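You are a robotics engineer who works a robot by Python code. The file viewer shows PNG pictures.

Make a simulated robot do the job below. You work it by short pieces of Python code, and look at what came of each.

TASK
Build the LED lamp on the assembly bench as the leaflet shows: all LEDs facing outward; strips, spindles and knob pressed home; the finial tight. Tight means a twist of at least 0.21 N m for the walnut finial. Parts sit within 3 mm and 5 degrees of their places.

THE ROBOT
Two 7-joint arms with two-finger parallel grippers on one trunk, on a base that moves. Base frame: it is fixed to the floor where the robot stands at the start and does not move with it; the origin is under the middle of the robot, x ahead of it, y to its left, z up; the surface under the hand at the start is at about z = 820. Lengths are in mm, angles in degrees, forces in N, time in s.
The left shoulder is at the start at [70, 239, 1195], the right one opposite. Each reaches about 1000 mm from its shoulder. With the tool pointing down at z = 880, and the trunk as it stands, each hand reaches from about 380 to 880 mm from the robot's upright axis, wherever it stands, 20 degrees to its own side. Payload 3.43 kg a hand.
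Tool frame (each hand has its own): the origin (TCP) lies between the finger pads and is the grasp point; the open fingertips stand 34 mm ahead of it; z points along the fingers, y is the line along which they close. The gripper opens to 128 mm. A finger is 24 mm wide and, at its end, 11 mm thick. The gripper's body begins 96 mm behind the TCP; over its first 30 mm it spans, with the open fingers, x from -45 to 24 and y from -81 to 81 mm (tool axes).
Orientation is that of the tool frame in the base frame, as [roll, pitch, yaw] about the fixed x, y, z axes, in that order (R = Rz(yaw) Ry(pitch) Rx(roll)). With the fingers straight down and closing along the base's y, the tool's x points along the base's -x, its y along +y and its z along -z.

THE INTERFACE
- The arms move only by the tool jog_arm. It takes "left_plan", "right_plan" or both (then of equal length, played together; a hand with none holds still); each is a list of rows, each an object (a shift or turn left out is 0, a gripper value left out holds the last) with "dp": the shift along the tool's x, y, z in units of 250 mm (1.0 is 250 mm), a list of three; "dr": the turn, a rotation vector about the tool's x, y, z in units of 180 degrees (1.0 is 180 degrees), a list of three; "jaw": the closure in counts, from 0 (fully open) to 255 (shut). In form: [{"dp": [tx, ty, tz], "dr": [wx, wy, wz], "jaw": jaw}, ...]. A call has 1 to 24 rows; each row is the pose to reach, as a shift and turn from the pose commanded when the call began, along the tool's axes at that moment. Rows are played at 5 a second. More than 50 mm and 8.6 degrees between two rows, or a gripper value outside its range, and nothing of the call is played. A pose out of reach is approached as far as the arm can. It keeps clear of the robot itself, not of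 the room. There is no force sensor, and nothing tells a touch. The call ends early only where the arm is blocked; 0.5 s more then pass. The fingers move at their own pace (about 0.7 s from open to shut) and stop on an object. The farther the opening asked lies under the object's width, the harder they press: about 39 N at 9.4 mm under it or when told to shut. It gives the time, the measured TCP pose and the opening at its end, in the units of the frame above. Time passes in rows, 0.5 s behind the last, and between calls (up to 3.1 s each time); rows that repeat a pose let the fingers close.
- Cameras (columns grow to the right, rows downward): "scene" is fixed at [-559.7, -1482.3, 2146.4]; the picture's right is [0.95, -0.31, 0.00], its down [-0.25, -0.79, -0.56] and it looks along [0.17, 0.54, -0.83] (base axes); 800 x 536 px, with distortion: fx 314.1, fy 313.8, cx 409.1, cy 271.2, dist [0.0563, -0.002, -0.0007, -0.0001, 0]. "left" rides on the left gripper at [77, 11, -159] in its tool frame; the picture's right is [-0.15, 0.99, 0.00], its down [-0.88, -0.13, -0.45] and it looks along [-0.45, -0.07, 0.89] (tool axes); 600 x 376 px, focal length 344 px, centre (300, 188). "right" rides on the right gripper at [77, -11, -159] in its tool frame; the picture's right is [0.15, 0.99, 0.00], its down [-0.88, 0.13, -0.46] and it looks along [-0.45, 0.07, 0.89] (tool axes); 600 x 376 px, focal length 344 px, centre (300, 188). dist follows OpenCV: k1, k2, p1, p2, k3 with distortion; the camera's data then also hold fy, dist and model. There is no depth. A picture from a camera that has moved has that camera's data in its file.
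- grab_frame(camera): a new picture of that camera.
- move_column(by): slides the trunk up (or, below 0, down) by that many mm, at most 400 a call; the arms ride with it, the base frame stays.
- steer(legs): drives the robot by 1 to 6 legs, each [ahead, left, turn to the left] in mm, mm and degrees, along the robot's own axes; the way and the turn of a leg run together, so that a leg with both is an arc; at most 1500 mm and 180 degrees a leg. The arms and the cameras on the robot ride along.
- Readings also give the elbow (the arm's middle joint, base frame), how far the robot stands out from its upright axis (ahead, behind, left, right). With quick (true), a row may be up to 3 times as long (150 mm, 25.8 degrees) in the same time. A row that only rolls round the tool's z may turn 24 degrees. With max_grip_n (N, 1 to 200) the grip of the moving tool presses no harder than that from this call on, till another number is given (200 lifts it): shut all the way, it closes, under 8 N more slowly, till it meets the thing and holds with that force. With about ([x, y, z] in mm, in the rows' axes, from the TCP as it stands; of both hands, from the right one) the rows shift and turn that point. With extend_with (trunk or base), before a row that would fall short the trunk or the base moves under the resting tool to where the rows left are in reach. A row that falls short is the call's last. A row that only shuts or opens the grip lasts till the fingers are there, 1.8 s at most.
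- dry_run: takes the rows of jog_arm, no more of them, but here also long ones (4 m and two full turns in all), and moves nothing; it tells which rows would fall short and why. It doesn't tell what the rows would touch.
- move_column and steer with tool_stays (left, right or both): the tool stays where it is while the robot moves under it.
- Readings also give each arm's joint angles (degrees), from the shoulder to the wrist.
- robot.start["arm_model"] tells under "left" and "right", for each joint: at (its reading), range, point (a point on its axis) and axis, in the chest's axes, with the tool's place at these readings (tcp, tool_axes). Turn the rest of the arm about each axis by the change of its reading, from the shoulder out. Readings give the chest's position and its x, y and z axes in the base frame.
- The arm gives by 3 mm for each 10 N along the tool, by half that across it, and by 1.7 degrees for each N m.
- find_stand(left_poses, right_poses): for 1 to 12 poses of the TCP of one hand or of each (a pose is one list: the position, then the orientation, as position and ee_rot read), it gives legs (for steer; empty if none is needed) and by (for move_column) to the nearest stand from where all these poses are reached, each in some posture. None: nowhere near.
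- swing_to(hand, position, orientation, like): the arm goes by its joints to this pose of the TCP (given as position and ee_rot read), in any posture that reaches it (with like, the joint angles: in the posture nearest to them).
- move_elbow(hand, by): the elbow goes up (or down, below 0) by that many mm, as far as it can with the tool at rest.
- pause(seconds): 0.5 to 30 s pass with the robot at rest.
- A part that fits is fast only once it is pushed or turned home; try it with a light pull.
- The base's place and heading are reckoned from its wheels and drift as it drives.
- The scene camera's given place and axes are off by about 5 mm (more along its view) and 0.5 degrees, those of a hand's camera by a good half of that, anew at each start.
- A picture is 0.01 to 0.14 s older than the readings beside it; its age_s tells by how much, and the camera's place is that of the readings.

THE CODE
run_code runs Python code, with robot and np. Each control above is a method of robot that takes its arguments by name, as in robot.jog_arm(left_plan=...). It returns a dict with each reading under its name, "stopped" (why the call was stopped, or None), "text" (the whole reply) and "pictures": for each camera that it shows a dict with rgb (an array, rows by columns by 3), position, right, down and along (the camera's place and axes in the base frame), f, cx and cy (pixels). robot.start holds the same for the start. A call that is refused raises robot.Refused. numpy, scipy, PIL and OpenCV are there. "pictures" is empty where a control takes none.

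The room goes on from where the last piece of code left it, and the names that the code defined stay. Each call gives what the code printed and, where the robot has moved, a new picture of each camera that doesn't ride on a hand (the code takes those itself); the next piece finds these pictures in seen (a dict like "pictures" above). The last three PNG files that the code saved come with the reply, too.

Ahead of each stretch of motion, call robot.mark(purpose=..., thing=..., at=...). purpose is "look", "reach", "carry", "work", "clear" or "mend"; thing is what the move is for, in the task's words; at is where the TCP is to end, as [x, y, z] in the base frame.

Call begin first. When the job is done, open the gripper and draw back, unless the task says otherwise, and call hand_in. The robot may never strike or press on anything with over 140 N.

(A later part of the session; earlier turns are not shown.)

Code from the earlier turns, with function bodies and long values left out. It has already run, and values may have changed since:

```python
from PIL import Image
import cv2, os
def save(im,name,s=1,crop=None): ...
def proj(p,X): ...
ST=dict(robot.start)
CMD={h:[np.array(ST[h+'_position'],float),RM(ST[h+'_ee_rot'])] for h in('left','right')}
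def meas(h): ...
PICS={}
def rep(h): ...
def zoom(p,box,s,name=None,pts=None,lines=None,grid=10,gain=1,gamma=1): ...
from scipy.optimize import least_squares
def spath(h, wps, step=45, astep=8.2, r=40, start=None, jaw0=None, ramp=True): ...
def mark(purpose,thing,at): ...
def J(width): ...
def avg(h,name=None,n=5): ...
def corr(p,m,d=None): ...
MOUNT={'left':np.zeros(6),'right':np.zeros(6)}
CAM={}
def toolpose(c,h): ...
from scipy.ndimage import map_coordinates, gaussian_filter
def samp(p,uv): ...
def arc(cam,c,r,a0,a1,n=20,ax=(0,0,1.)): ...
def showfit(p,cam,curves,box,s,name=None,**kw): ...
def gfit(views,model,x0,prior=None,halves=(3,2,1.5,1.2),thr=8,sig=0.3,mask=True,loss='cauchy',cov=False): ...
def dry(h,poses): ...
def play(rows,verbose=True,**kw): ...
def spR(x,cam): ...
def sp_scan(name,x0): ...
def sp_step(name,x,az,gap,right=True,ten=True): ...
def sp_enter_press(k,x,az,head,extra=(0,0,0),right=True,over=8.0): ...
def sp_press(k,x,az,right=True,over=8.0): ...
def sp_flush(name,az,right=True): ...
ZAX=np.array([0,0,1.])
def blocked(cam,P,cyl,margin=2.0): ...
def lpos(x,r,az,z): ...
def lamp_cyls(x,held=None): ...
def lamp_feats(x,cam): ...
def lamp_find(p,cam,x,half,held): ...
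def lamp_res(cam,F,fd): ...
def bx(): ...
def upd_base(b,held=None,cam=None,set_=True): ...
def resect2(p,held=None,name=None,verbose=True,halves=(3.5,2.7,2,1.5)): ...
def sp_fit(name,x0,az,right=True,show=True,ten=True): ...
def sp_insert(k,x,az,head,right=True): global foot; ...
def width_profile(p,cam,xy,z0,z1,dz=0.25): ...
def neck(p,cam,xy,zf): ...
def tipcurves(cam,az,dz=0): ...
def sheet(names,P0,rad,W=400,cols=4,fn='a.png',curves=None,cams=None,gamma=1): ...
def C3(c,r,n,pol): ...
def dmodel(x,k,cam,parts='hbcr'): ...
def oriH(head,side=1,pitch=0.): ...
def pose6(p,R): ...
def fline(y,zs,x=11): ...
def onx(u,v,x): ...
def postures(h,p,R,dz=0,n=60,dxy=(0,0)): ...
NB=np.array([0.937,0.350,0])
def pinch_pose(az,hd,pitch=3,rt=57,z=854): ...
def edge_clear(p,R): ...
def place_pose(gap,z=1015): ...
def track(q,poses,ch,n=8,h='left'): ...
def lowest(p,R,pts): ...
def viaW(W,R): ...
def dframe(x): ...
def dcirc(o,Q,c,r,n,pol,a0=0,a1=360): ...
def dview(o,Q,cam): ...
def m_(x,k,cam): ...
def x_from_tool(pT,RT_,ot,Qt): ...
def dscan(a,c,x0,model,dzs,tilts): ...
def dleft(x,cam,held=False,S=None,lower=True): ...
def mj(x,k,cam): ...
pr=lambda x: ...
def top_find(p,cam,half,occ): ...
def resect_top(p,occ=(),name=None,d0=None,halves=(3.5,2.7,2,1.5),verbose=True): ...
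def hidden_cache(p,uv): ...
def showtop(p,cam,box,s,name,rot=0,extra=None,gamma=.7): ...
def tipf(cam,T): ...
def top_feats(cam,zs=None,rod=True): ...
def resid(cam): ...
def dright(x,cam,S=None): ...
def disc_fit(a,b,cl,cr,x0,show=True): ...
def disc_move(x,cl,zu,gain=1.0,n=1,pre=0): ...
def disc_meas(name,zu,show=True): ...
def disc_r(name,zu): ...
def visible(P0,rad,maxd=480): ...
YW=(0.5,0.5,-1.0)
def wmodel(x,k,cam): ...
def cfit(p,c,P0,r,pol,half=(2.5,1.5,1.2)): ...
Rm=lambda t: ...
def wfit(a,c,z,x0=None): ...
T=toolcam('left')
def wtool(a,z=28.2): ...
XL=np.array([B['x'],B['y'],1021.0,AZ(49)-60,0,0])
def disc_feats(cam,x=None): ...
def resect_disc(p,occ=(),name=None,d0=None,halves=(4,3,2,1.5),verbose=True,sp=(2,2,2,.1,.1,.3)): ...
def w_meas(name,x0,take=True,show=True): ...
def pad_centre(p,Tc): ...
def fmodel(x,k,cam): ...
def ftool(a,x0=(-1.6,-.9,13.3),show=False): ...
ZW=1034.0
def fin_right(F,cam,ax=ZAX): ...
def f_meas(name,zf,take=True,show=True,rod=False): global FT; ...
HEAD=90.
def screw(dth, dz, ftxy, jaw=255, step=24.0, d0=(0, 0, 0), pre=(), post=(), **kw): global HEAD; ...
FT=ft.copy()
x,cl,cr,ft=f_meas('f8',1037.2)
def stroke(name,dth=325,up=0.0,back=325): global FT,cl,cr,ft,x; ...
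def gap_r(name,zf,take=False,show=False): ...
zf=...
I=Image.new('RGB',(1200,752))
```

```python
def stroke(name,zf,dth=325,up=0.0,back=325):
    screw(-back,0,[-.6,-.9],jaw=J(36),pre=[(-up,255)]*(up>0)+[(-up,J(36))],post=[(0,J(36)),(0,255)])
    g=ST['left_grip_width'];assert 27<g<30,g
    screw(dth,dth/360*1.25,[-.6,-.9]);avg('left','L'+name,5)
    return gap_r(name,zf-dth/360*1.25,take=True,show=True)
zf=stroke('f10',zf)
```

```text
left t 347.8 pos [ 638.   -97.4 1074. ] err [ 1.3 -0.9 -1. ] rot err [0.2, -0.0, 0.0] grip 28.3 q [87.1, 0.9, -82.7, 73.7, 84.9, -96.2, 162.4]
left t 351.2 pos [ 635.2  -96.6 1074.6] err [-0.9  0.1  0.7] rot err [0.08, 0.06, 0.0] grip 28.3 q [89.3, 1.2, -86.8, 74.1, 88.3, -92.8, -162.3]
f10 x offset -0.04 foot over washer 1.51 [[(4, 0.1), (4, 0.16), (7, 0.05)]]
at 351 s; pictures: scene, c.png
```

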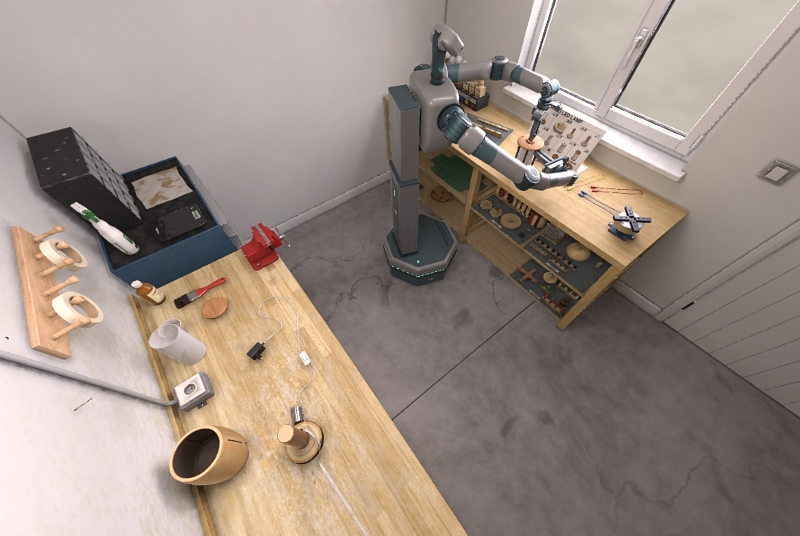

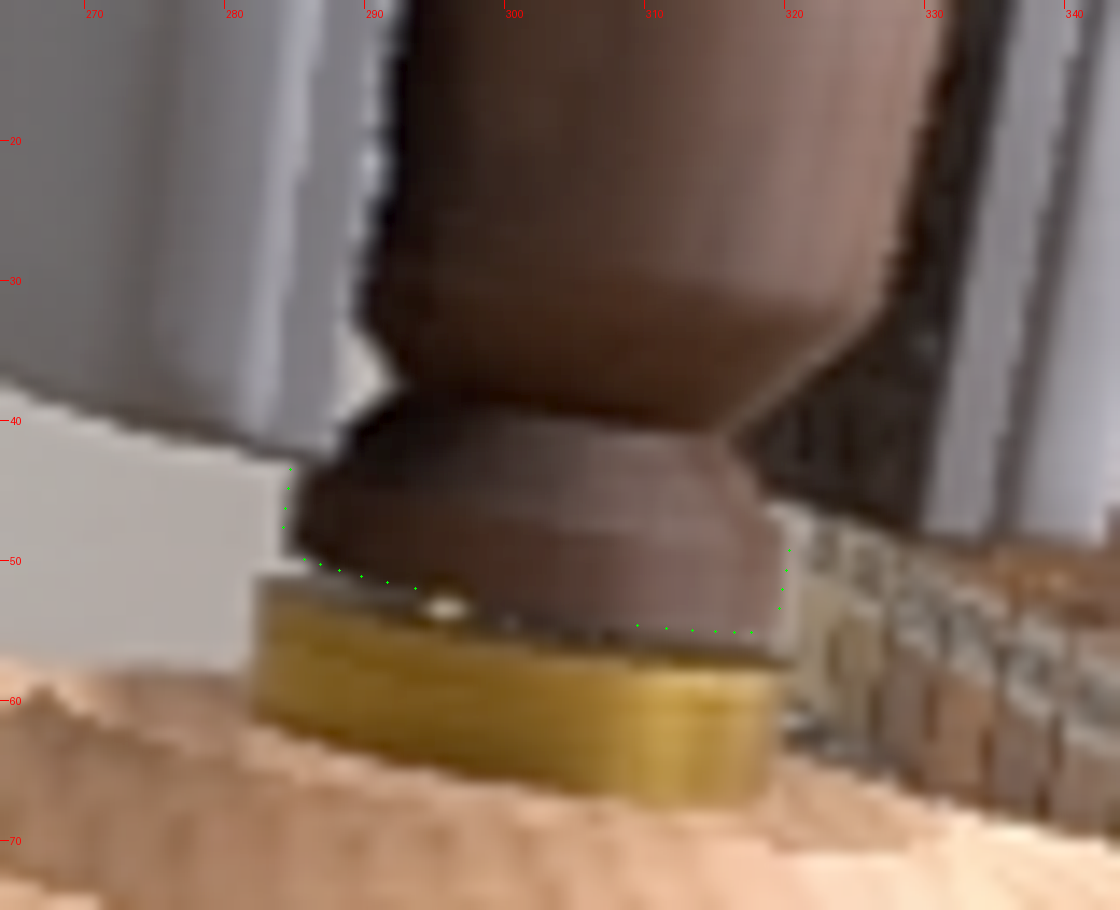

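```python
cr=CAM['Rf10'];C=np.r_[XL[:2],0]
y,info=gfit([(PICS['Rf10'],cr)],lambda y,k,cam:[(*arc(cam,C+[0,0,y[0]],13.08,-55,55,24),-1,YW)],[ZW],halves=(2,1.5),thr=8,mask=False);print('washer top',y,info)
zf=stroke('f11',zf)
```

```text
washer top [1034.] [[(0, None)]]
left t 355.9 pos [ 636.8  -97.5 1074. ] err [ 0.1 -1.   0.1] rot err [0.2, 0.0, 0.0] grip 27.9 q [87.7, 0.9, -83.8, 73.7, 85.7, -95.3, 162.6]
left t 359.3 pos [ 635.8  -97.3 1073.9] err [-0.3 -0.6  1.1] rot err [0.22, 0.03, 0.1] grip 28.3 q [89.6, 1.1, -87.0, 73.9, 88.5, -92.7, -162.2]
f11 x offset -0.04 foot over washer -0.28 [[(4, 0.06), (3, 0.16), (12, -0.03)]]
at 359 s; pictures: scene, c.png
```

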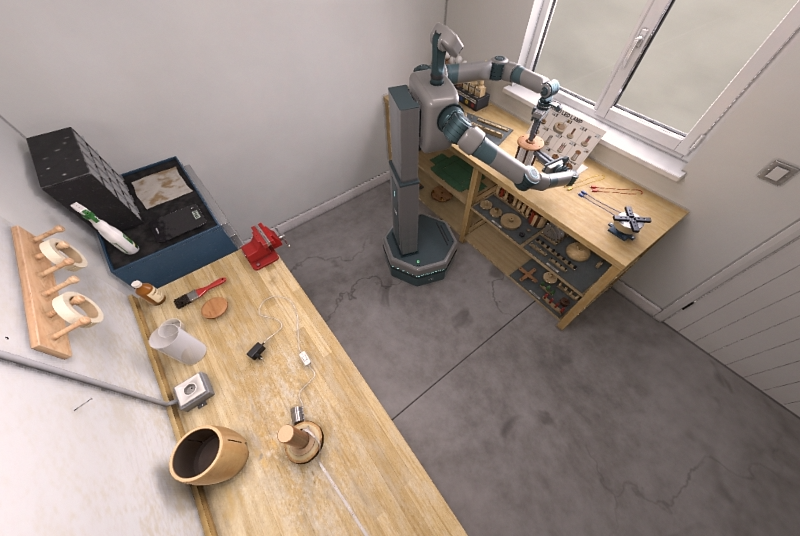

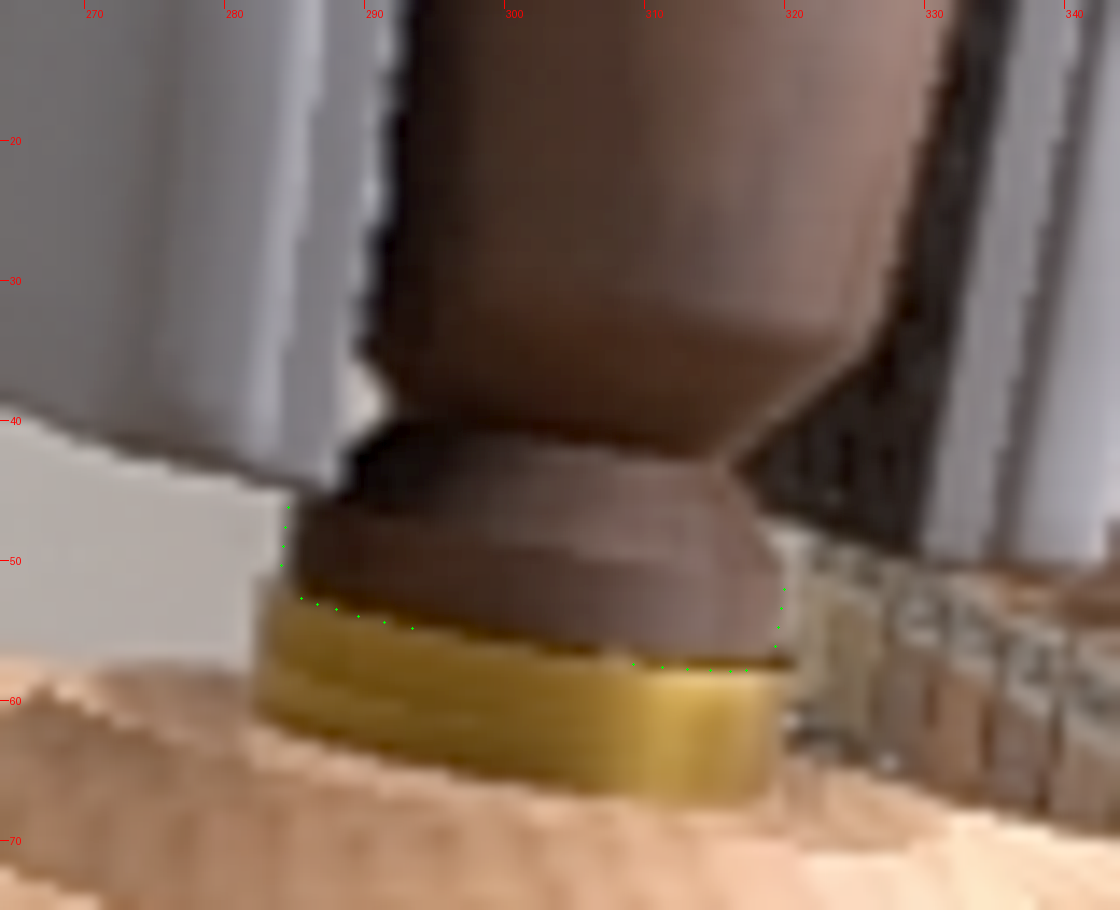

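```python
def patch_shift(p1,p2,box,blur=0):
    x0,y0,x1,y1=box;U,V_=np.meshgrid(np.arange(x0,x1,.5),np.arange(y0,y1,.5));uv=np.stack([U,V_],-1)
    A=samp(p1,uv);f=lambda d:(samp(p2,uv+d[:2])*d[2]-A).ravel()
    return least_squares(f,[0,0,1.],loss='soft_l1',f_scale=5,diff_step=None,x_scale=[1,1,.1]).x[:2]
for n1,n2 in(('f9','f10'),('f10','f11')):
    y0=32 if n1=='f9' else 34
    s1=patch_shift(PICS['R'+n1],PICS['R'+n2],(294,y0,318,y0+12));s2=patch_shift(PICS['R'+n1],PICS['R'+n2],(283,60,320,70));print(n1,n2,s1.round(2),s2.round(2),'mm',((s1-s2)[1]*0.585).round(2))
def topdown(p,z=820,res=1.0,half=420):
    c=corr(p,MOUNT['left']);g=np.arange(-half,half,res);X,Y=np.meshgrid(g+XL[0],g+XL[1]);P=np.stack([X,Y,0*X+z],-1).reshape(-1,3)
    uv=proj(c,P);ok=((P-c['position'])@c['along']>50)&~hidden_cache(p,uv);n=P@NB
    ok&=(n>404)&((P-np.array([725,108,0]))@np.array([.924,.381,0])<-12)
    ok&=~blocked(c,P,(np.r_[XL[:2],0],82,821,1030),4)
    Rr_=CMD['right'][1]
    for t in np.arange(-330,40,25): ok&=~blocked(c,P,(CMD['right'][0]+Rr_[:,2]*t,35 if t>-80 else 95,930 if t<-80 else 965,1120 if t<-80 else 1000),3)
    im=np.zeros(len(P),np.float32);im[ok]=samp(p,uv[ok]).mean(1);return im.reshape(X.shape),ok.reshape(X.shape),c
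def yaw_between(p1,p2):
    # true turn minus the turn that the readings give (degrees, counter-clockwise from above)
    A,mA,c1=topdown(p1);B_,mB,c2=topdown(p2);m=cv2.erode((mA&mB).astype(np.uint8),np.ones((15,15),np.uint8))
    def hp(I,k):
        k=k.astype(np.float32);return (cv2.GaussianBlur(I*k,(0,0),1.0)/(cv2.GaussianBlur(k,(0,0),1.0)+1e-6)-cv2.GaussianBlur(I*k,(0,0),5)/(cv2.GaussianBlur(k,(0,0),5)+1e-6))*k
    A,B_=hp(A,mA),hp(B_,mB);yy,xx=np.nonzero(m);sel=np.arange(0,len(xx),2);yy,xx=yy[sel],xx[sel];a_=A[yy,xx];X=xx-420.;Y=yy-420.
    def f(d):
        t=np.radians(d[2]);s=1+d[3]/1000;u=s*(np.cos(t)*X-np.sin(t)*Y)+d[0]+420;v=s*(np.sin(t)*X+np.cos(t)*Y)+d[1]+420
        return map_coordinates(B_,[v,u],order=1)*d[4]-a_
    best=min((least_squares(f,[dx,dy,0,0,1],loss='soft_l1',f_scale=2,diff_step=None,max_nfev=25) for dx in(-2,0,2) for dy in(-2,2)),key=lambda s:s.cost)
    yaw=lambda c:np.degrees(np.arctan2(*(-toolpose(c,'left')[1][[1,0],0])))
    return (yaw(c2)-yaw(c1)+180)%360-180-best.x[2],best.x.round(2).tolist(),len(xx),round(float(np.corrcoef(f(best.x)+a_,a_)[0,1]),2)
for n1,n2 in(('f8','f9'),('f9','f10'),('f10','f11')): print(n1,n2,yaw_between(PICS['L'+n1],PICS['L'+n2]))
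for n in('f8','f9','f10','f11'):
    cl=resect_disc(PICS['L'+n],[(np.r_[XL[:2],0],15,1028,1075)],verbose=False);R_=toolpose(cl,'left')[1];print(n,'heading against the lamp',np.degrees(np.arctan2(-R_[1,0],-R_[0,0])).round(2))
```

```text
f9 f10 [0.  1.8] [ 0.2 -0. ] mm 1.09
f10 f11 [-0.1  1.8] [ 0.3 -0.1] mm 1.11
f8 f9 (np.float64(-0.05593456871380459), [1.71, -0.65, 0.12, 0.33, 1.07], 990, 0.96)
f9 f10 (np.float64(0.03423757156061992), [0.4, -1.13, 0.01, 0.86, 0.93], 958, 0.97)
f10 f11 (np.float64(0.15270433828245403), [0.28, 2.01, -0.06, -0.43, 1.07], 895, 0.99)
f8 heading against the lamp 125.6
f9 heading against the lamp 125.31
f10 heading against the lamp 125.12
f11 heading against the lamp 125.17
at 359 s; pictures: none, as the robot has not moved
```

```python
screw(-262,0,[-.6,-.9],jaw=J(36),pre=[(0,J(36))],post=[(0,J(36)),(0,255)])
assert 27<ST['left_grip_width']<30
screw(72,0.25,[-.6,-.9])
LOG=[]
def gauge(name):
    a=avg('left','L'+name,5);b=avg('right','R'+name,6)
    cl=resect_disc(a,[(np.r_[XL[:2],0],15,1028,1075)],'L'+name,verbose=False,sp=(2,2,2,.1,.1,1.5));R_=toolpose(cl,'left')[1];hl=np.degrees(np.arctan2(-R_[1,0],-R_[0,0]))
    Rm_=meas('left')[1];hr=np.degrees(np.arctan2(-Rm_[1,0],-Rm_[0,0]));w=lambda v:(v+180)%360-180
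    e=dict(name=name,head=HEAD,lag_read=w(hr-HEAD),lag_lamp=w(hl-HEAD),bench=0.,neck=0.)
    if LOG:
        p=LOG[-1];yb=yaw_between(PICS['L'+p['name']],a);e['bench']=p['bench']+yb[0]-(HEAD-p['head']);e['q']=yb[2:]
        s1=patch_shift(PICS['R'+LOG[0]['name']],b,(298,40,312,52));s2=patch_shift(PICS['R'+LOG[0]['name']],b,(283,60,320,70));e['neck']=(s1-s2)[1]*.585
    LOG.append(e);print({k:(round(float(v),2) if isinstance(v,(float,np.floating)) else v) for k,v in e.items()});return e
gauge('g0')
for i in range(1,4):
    screw(20,0.07,[-.6,-.9],step=10);e=gauge('g%d'%i)
    if e['lag_lamp']-LOG[0]['lag_lamp']>.35: break
zoom(PICS['R'+LOG[-1]['name']],(264,10,344,75),14,'c.png',gamma=.7)
```

```text
left t 363.2 pos [ 637.6  -98.3 1072.9] err [-0.1 -1.3  0.1] rot err [0.27, -0.09, 0.1] grip 28.5 q [87.6, 0.7, -84.0, 73.4, 85.6, -95.1, 99.4]
left t 364.4 pos [ 637.6  -98.4 1072.3] err [ 0.1 -0.  -0.2] rot err [0.07, -0.21, 0.0] grip 28.4 q [88.3, 0.9, -85.2, 73.7, 86.5, -93.9, 27.6]
{'name': 'g0', 'head': -45.0, 'lag_read': 0.0, 'lag_lamp': 0.11, 'bench': 0.0, 'neck': 0.0}
left t 365.3 pos [ 637.2  -98.4 1072.2] err [-0.   0.2 -0.2] rot err [-0.14, -0.18, -0.1] grip 28.4 q [88.2, 1.0, -85.1, 74.0, 86.5, -93.8, 7.7]
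{'name': 'g1', 'head': -65.0, 'lag_read': -0.1, 'lag_lamp': -0.17, 'bench': -1.29, 'neck': -0.09, 'q': (8, 0.98)}
left t 366.1 pos [ 637.1  -98.3 1072.3] err [ 0.2  0.4 -0.1] rot err [0.07, 0.31, 0.1] grip 28.4 q [88.9, 0.9, -85.9, 73.4, 87.7, -93.5, -12.5]
{'name': 'g2', 'head': -85.0, 'lag_read': 0.1, 'lag_lamp': 0.1, 'bench': -1.2, 'neck': -0.5, 'q': (104, 0.97)}
left t 367.2 pos [ 637.1  -99.1 1073.1] err [ 0.6 -0.4  0.8] rot err [0.12, -0.34, -0.1] grip 28.1 q [88.7, 0.9, -85.7, 73.8, 87.1, -93.6, -32.3]
{'name': 'g3', 'head': -105.0, 'lag_read': -0.1, 'lag_lamp': -0.05, 'bench': -1.37, 'neck': -0.84, 'q': (3353, 0.89)}
at 367 s; pictures: scene, c.png
```

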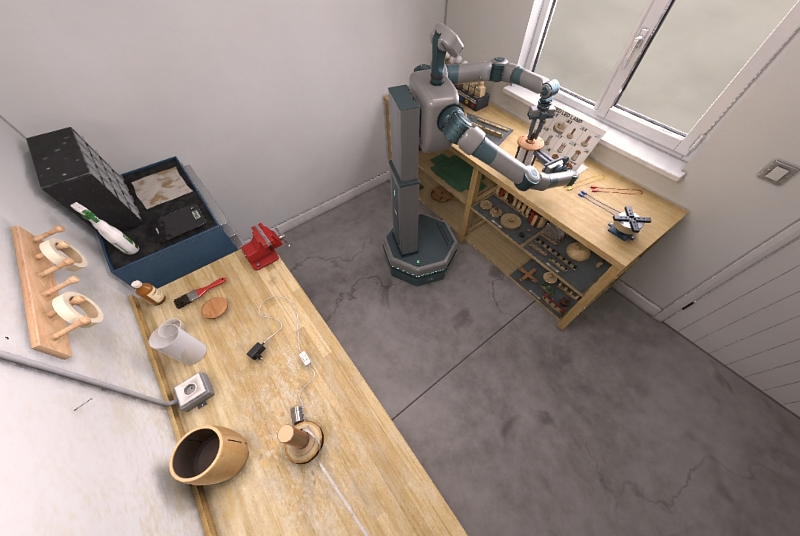

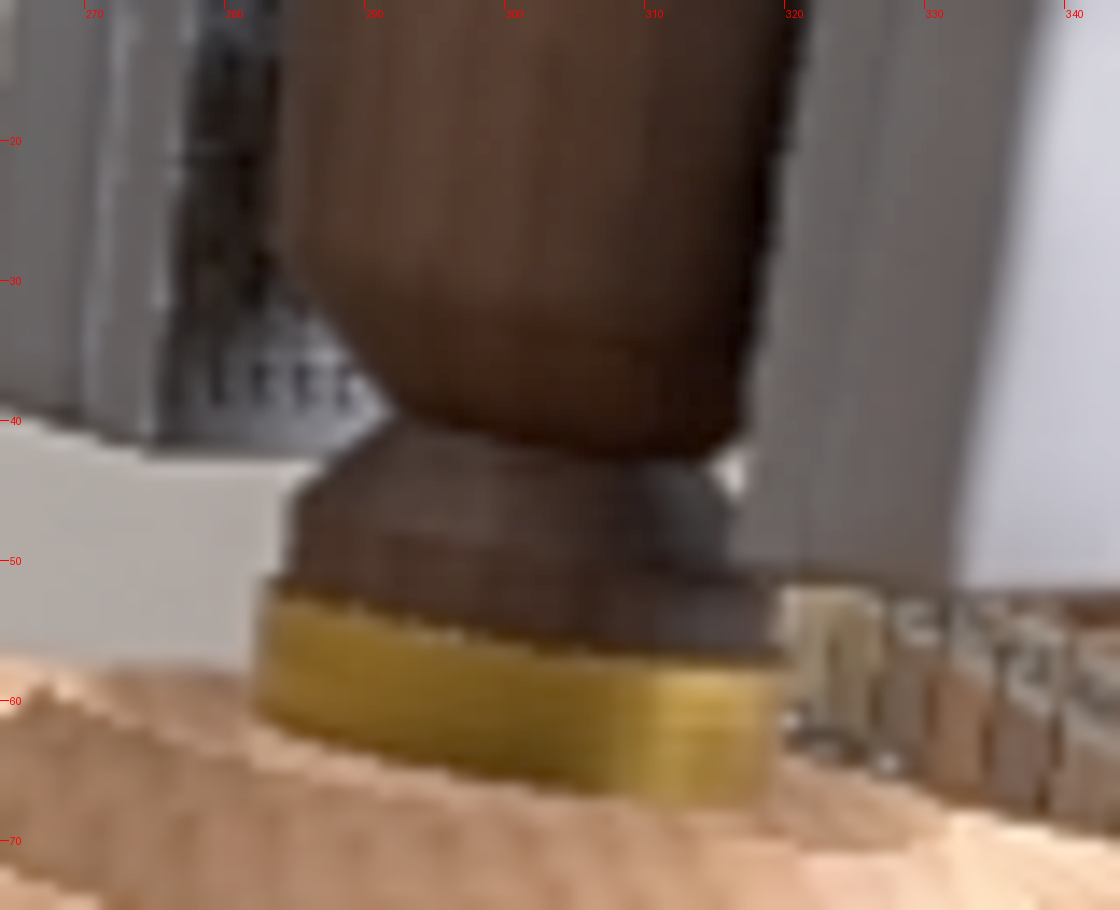

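```python
def unwrap_cone(p,rs=np.arange(4,13.6,.5),ctr=(-.7,-.9,12.3)):
    th=np.radians(np.arange(0,360,1.));P=np.array([[ctr[0]+r*np.cos(th),ctr[1]+r*np.sin(th),ctr[2]-14.3*(14.66-r)/13.7+0*th] for r in rs]).transpose(0,2,1)
    im=samp(p,proj(T,P.reshape(-1,3)).reshape(len(rs),360,2)).astype(np.float32);g=np.log(im.mean(2)+3)
    from scipy.ndimage import gaussian_filter1d
    return gaussian_filter1d(g,1.5,1,mode='wrap')-gaussian_filter1d(g,12,1,mode='wrap')
def slip(p1,p2):
    A,B_=unwrap_cone(p1),unwrap_cone(p2);cs=[np.corrcoef(A.ravel(),np.roll(B_,-s_,1).ravel())[0,1] for s_ in range(-60,61)];k=int(np.argmax(cs));return k-60,round(cs[k],2),round(cs[60],2)
ns=[e['name'] for e in LOG]
print([slip(PICS['L'+n1],PICS['L'+n2]) for n1,n2 in zip(ns,ns[1:])])
def grain(p):
    g=np.log(p['rgb'][135:205,263:333].astype(np.float32).mean(2)+3);g=cv2.resize(g,None,fx=5,fy=5,interpolation=cv2.INTER_CUBIC);return Image.fromarray(np.clip(128+(g-cv2.GaussianBlur(g,(0,0),18))*1100,0,255).astype(np.uint8))
I=Image.new('RGB',(350*4,700))
for i,n in enumerate(ns[-4:]): I.paste(zoom(PICS['L'+n],(263,135,333,205),5,gamma=.55),(350*i,0));I.paste(grain(PICS['L'+n]),(350*i,350))
I.save('a.png')
im,ok,c_=topdown(PICS['Lg3']);Image.fromarray(im.astype(np.uint8)).save('b.png');save(PICS['Lg3'],'c.png',2)
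```

```text
[(3, np.float64(0.64), np.float64(0.6)), (1, np.float64(0.85), np.float64(0.84)), (-7, np.float64(0.77), np.float64(0.69))]
at 367 s; pictures: a.png, b.png, c.png
```

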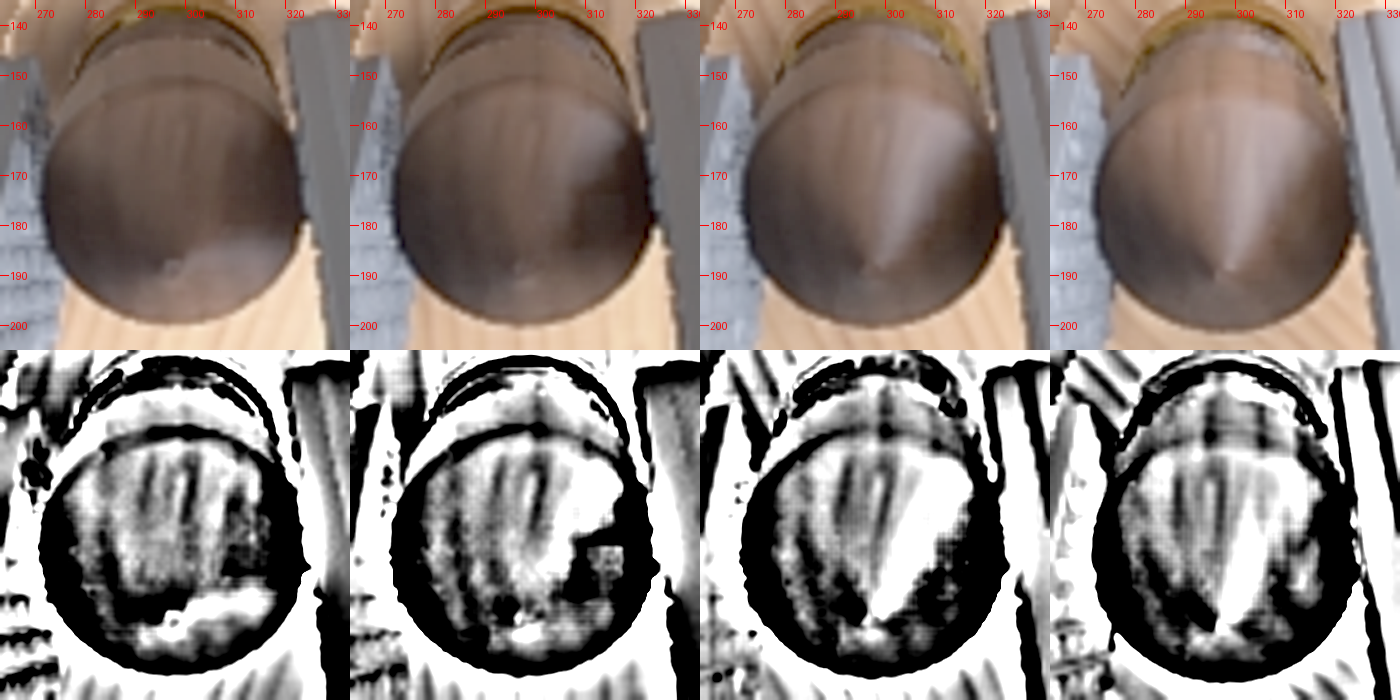

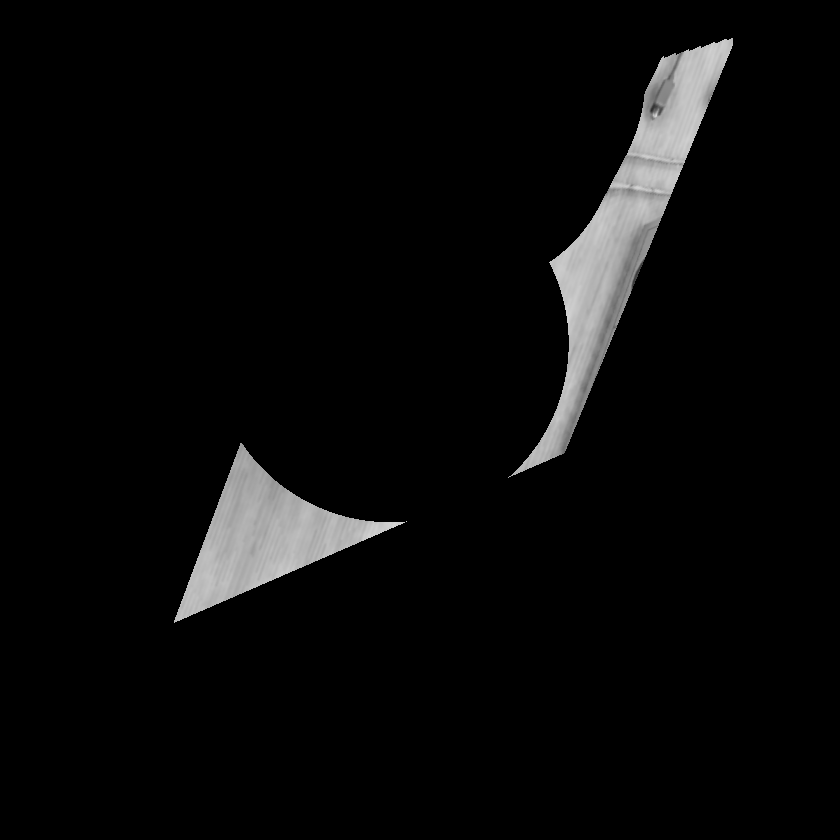

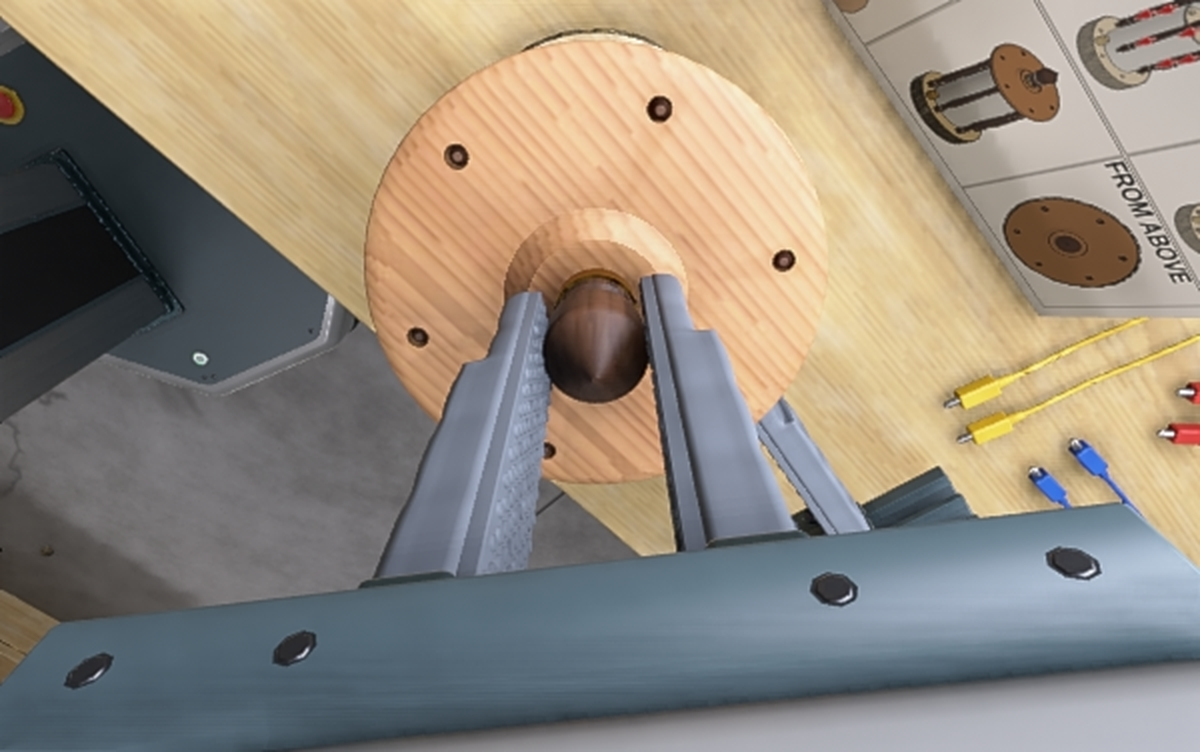

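```python
screw(24,0.05,[-.9,-.9],step=8,pre=[(0,255)]*3,max_grip_n=30)
e=gauge('g4');rep('right')
ns=[e['name'] for e in LOG]
I=Image.new('RGB',(350*4,700))
for i,n in enumerate(ns[-4:]): I.paste(zoom(PICS['L'+n],(263,135,333,205),5,gamma=.55),(350*i,0));I.paste(grain(PICS['L'+n]),(350*i,350))
I.save('a.png');zoom(PICS['Rg4'],(264,10,344,75),14,'c.png',gamma=.7)
print('right camera shift: wall/leaflet',patch_shift(PICS['Rg3'],PICS['Rg4'],(450,60,580,200)).round(2),'disc',patch_shift(PICS['Rg3'],PICS['Rg4'],(200,80,390,120)).round(2))
```

```text
left t 368.9 pos [ 637.   -99.2 1073.1] err [ 0.8 -0.7  0.8] rot err [0.09, -0.2, 0.4] grip 27.9 q [89.6, 1.0, -86.5, 74.0, 88.1, -93.1, -55.6]
{'name': 'g4', 'head': -129.0, 'lag_read': 0.4, 'lag_lamp': 0.95, 'bench': -0.35, 'neck': -1.13, 'q': (7187, 0.89)}
right t 368.9 pos [ 662.  -180.8  981.4] err [-0.3 -0.5 -0.6] rot err [0.49, 0.1, -0.2] grip 11.5 q [54.5, 32.7, -63.7, 47.6, -25.2, 90.3, -105.9]
right camera shift: wall/leaflet [ 0.2 -0.1] disc [-0.1  0. ]
at 369 s; pictures: scene, a.png, c.png
```

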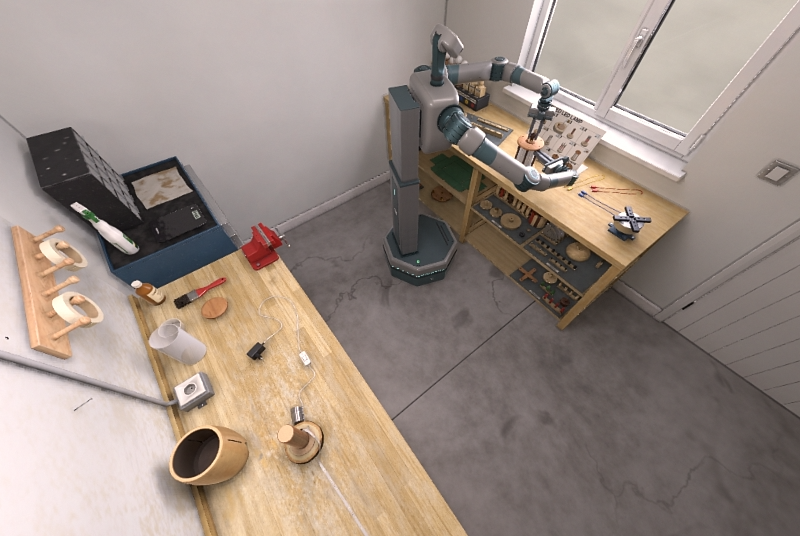

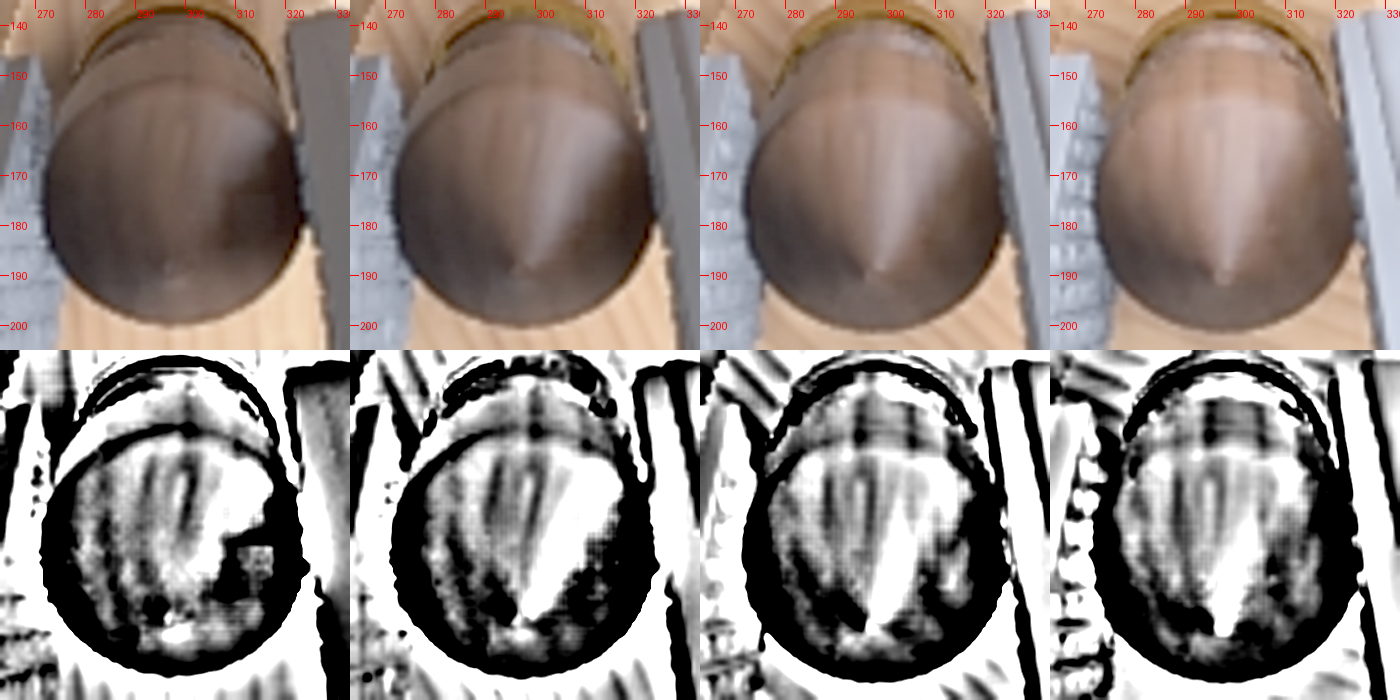

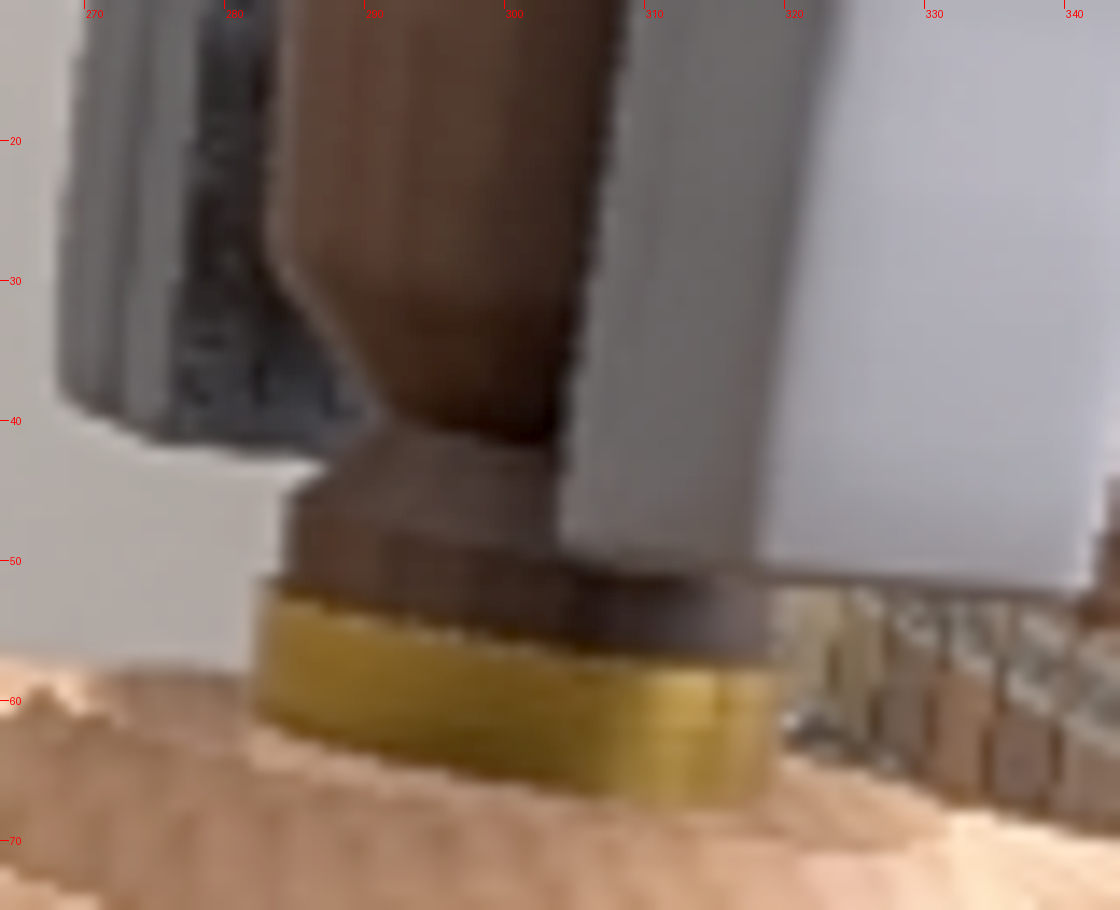

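```python
p,R=CMD['left']
mark('clear','walnut finial',p)
r=play({'left':[(p,R,J(44))]})
print(r['text'][:900])
e=gauge('g5')
save(PICS['Lg5']['rgb'],'Lg5',2);save(PICS['Rg5']['rgb'],'Rg5',2)
```

```text
left t 369.5 pos [ 633.8  -99.6 1073.6] err [-2.4 -1.1  1.3] rot err [0.17, -0.27, -0.1] grip 43.8 q [89.6, 1.0, -86.5, 74.1, 88.2, -93.2, -56.0]
time: 369.5
left_position: [633.8, -99.6, 1073.6]
left_ee_rot: [179.9, -0.3, 50.9]
left_grip_width: 43.8
left_joint angles: [89.6, 1.0, -86.5, 74.1, 88.2, -93.2, -56.0]
left_elbow: [498.6, 213.7, 1297.6]
right_position: [662.0, -180.8, 981.3]
right_ee_rot: [1.8, -89.6, -80.1]
right_grip_width: 11.5
right_joint angles: [54.6, 32.6, -63.7, 47.4, -25.2, 90.4, -106.0]
right_elbow: [386.2, -446.5, 1090.0]
left joints allow a turn about the tool's z of: [110.0, -230.0]
trunk travel left (down, up): [-779.0, 161.0]
robot x, y, heading: [-1.0, 3.0, 0.0]
stands out: [765.0, 299.0, 300.0, 527.0]
chest position: [6.3, -1.3, 1295.4]
chest axes: [[1.0, 0.0, -0.0048], [0.0001, 1.0, 0.0014], [0.0048, -0.0014, 1.0]]
{'name': 'g5', 'head': -129.0, 'lag_read': -0.1, 'lag_lamp': -0.08, 'bench': -1.5, 'neck': -0.28, 'q': (18088, 0.94)}
Traceback (most recent call last):
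  File "code185", line 6, in <module>
    save(PICS['Lg5']['rgb'],'Lg5',2);save(PICS['Rg5']['rgb'],'Rg5',2)
    ~~~~^^^^^^^^^^^^^^^^^^^^^^^^^^^^
  File "code1", line 12, in save
    I.save(name)
    ~~~~~~^^^^^^
ValueError: unknown file extension:
at 370 s; pictures: scene
```

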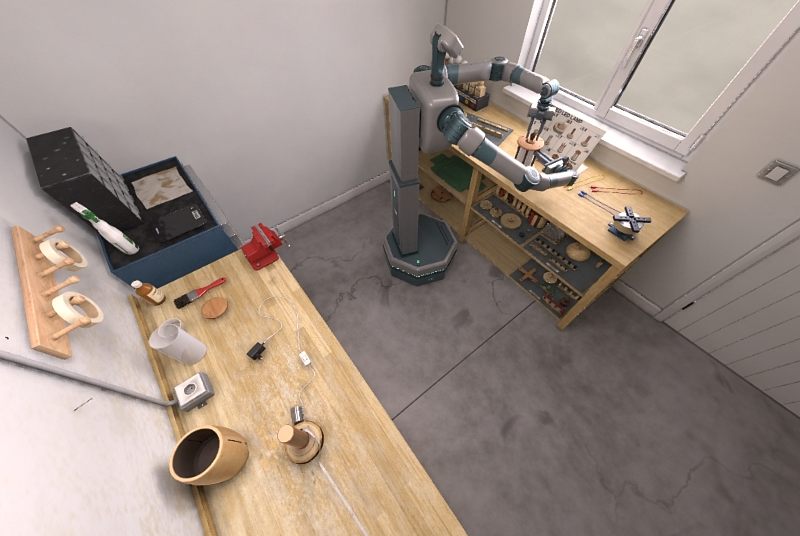

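```python
save(PICS['Lg5']['rgb'],'Lg5.png',2);save(PICS['Rg5']['rgb'],'Rg5.png',2);save(PICS['Rg4']['rgb'],'Rg4.png',2)
```

```text
at 370 s; pictures: Lg5.png, Rg5.png, Rg4.png
```

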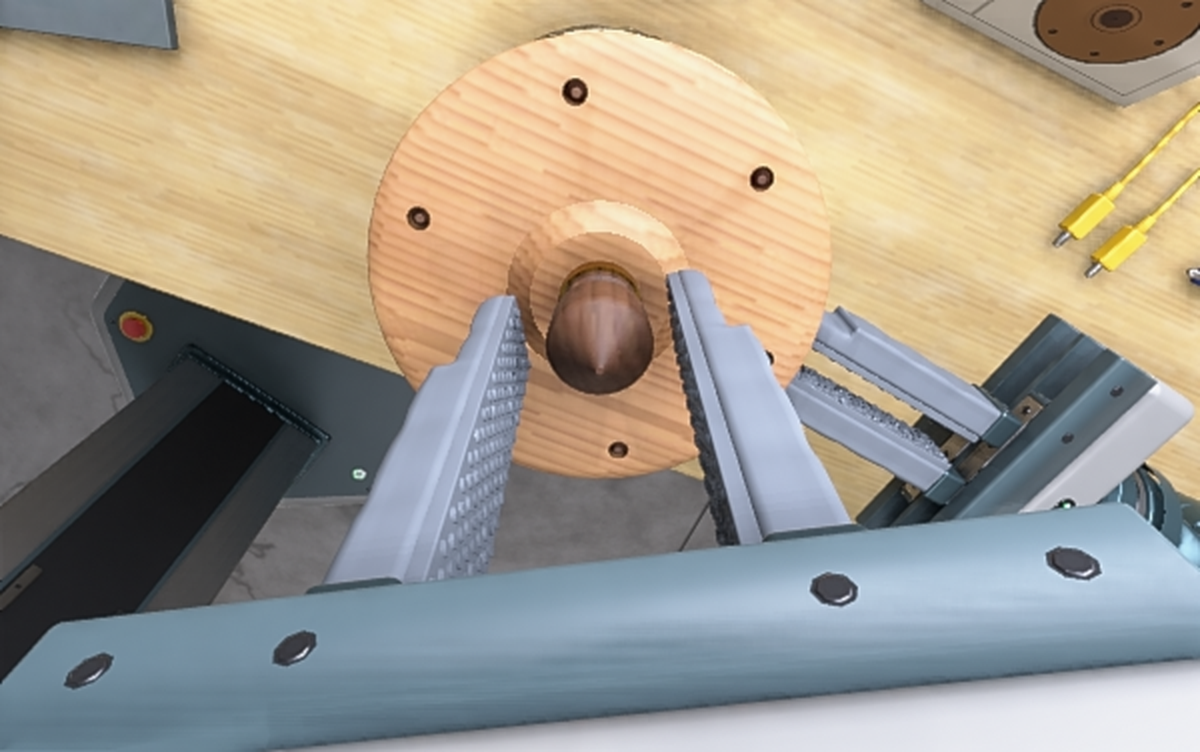

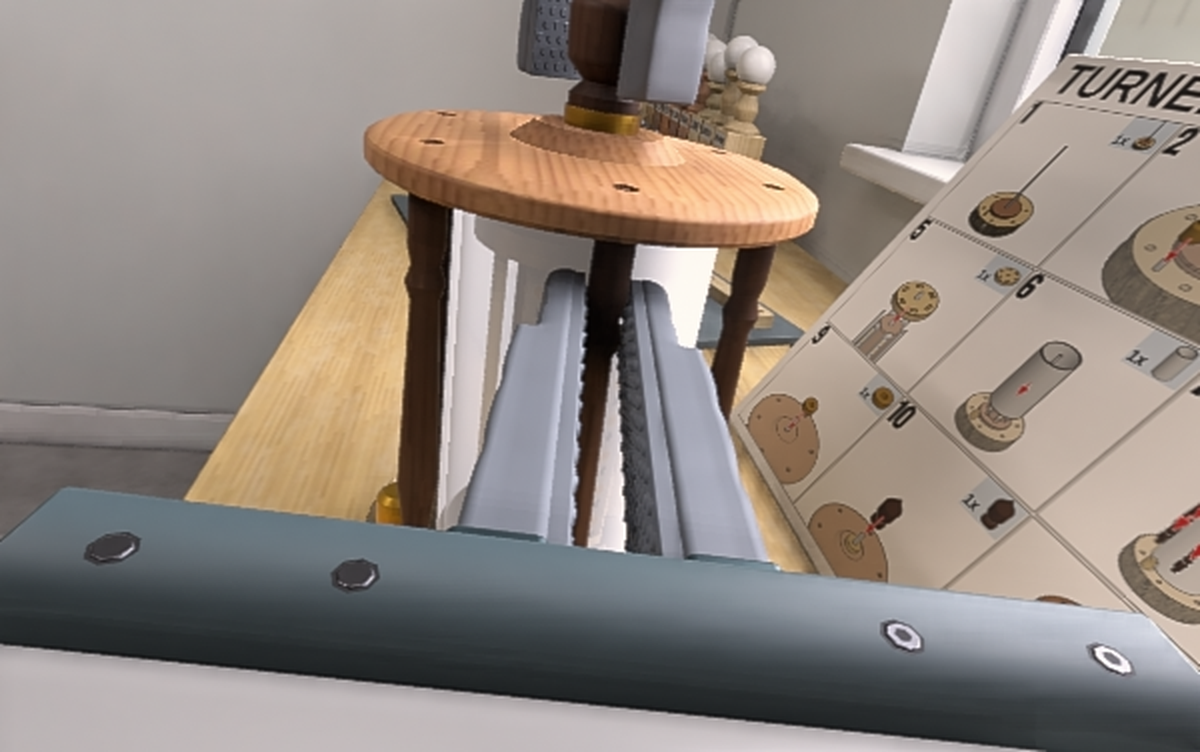

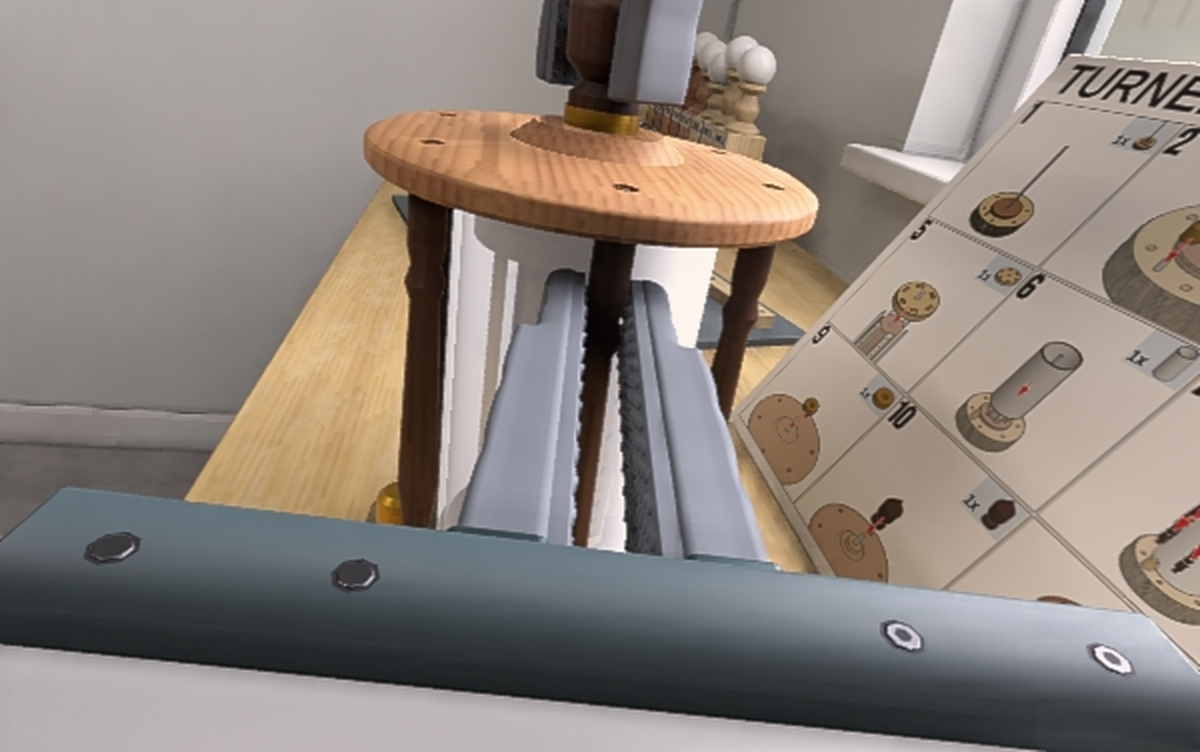

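```python
pl,Rl=CMD['left'];pr,Rr=CMD['right'];zr=Rr[:,2]
wl=[(pl+[0,0,75],Rl,J(70),30),(np.array([560,40,1165.]),Rl,0,45)]
wr=[(pr-zr*62,Rr,J(40),22),(pr-zr*115+[-55,0,30],Rr,0,40)]
print(dry('left',[(w[0],w[1]) for w in wl]));print(dry('right',[(w[0],w[1]) for w in wr]))
rr_=[(pr,Rr,J(28)),(pr,Rr,J(28))]+spath('right',wr,jaw0=J(28),r=20)
rl_=spath('left',wl,r=25)
for a in rr_: print('R',a[0].round(1),round(128*(1-a[2]/255),1))
for a in rl_: print('L',a[0].round(1),round(128*(1-a[2]/255),1))
```

```text
every row is in reach
every row is in reach
R [ 662.3 -180.3  982. ] 28.0
R [ 662.3 -180.3  982. ] 28.0
R [ 664.6 -191.1  982. ] 30.1
R [ 668.8 -210.8  982. ] 34.0
R [ 672.2 -230.5  982.5] 38.0
R [ 662.6 -255.8  990.6] 65.3
R [ 641.  -281.3 1005.4] 108.5
R [ 631.3 -292.8 1012. ] 128.0
L [ 636.2  -98.5 1088.2] 49.5
L [ 636.2  -98.5 1117.3] 59.6
L [ 631.5  -90.  1144.8] 72.3
L [ 611.1  -52.9 1153.1] 89.1
L [ 590.2  -15.  1158. ] 105.0
L [ 569.4   22.9 1162.8] 120.9
L [ 560.   40. 1165.] 128.0
at 370 s; pictures: scene
```

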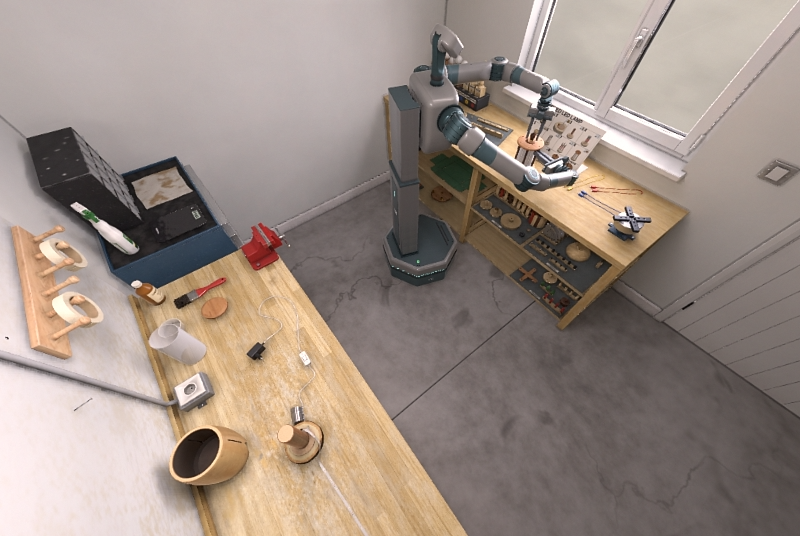

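```python
mark('clear','LED lamp',rr_[-1][0])
rl2=rl_+[rl_[-1]]*(len(rr_)-len(rl_))
r=play({'left':rl2,'right':rr_})
a=avg('left','Lfin',5);b=avg('right','Rfin',6)
save(a,'Lfin.png',2);save(b,'Rfin.png',2)
s=avg('scene','Sfin',6);save(s,'Sfin.png',4,crop=(400,40,680,260))
```

```text
left t 372.6 pos [ 559.4   40.1 1165.6] err [-0.6  0.1  0.6] rot err [0.16, -0.13, -0.1] grip 127.5 q [95.5, 21.3, -80.8, 103.0, 97.3, -99.7, -46.4]
right t 372.6 pos [ 630.9 -292.7 1012.7] err [-0.4  0.1  0.7] rot err [0.17, 0.1, -0.1] grip 128.0 q [54.2, 42.5, -61.9, 48.9, -23.4, 98.8, -105.3]
at 373 s; pictures: scene, Lfin.png, Rfin.png, Sfin.png
```

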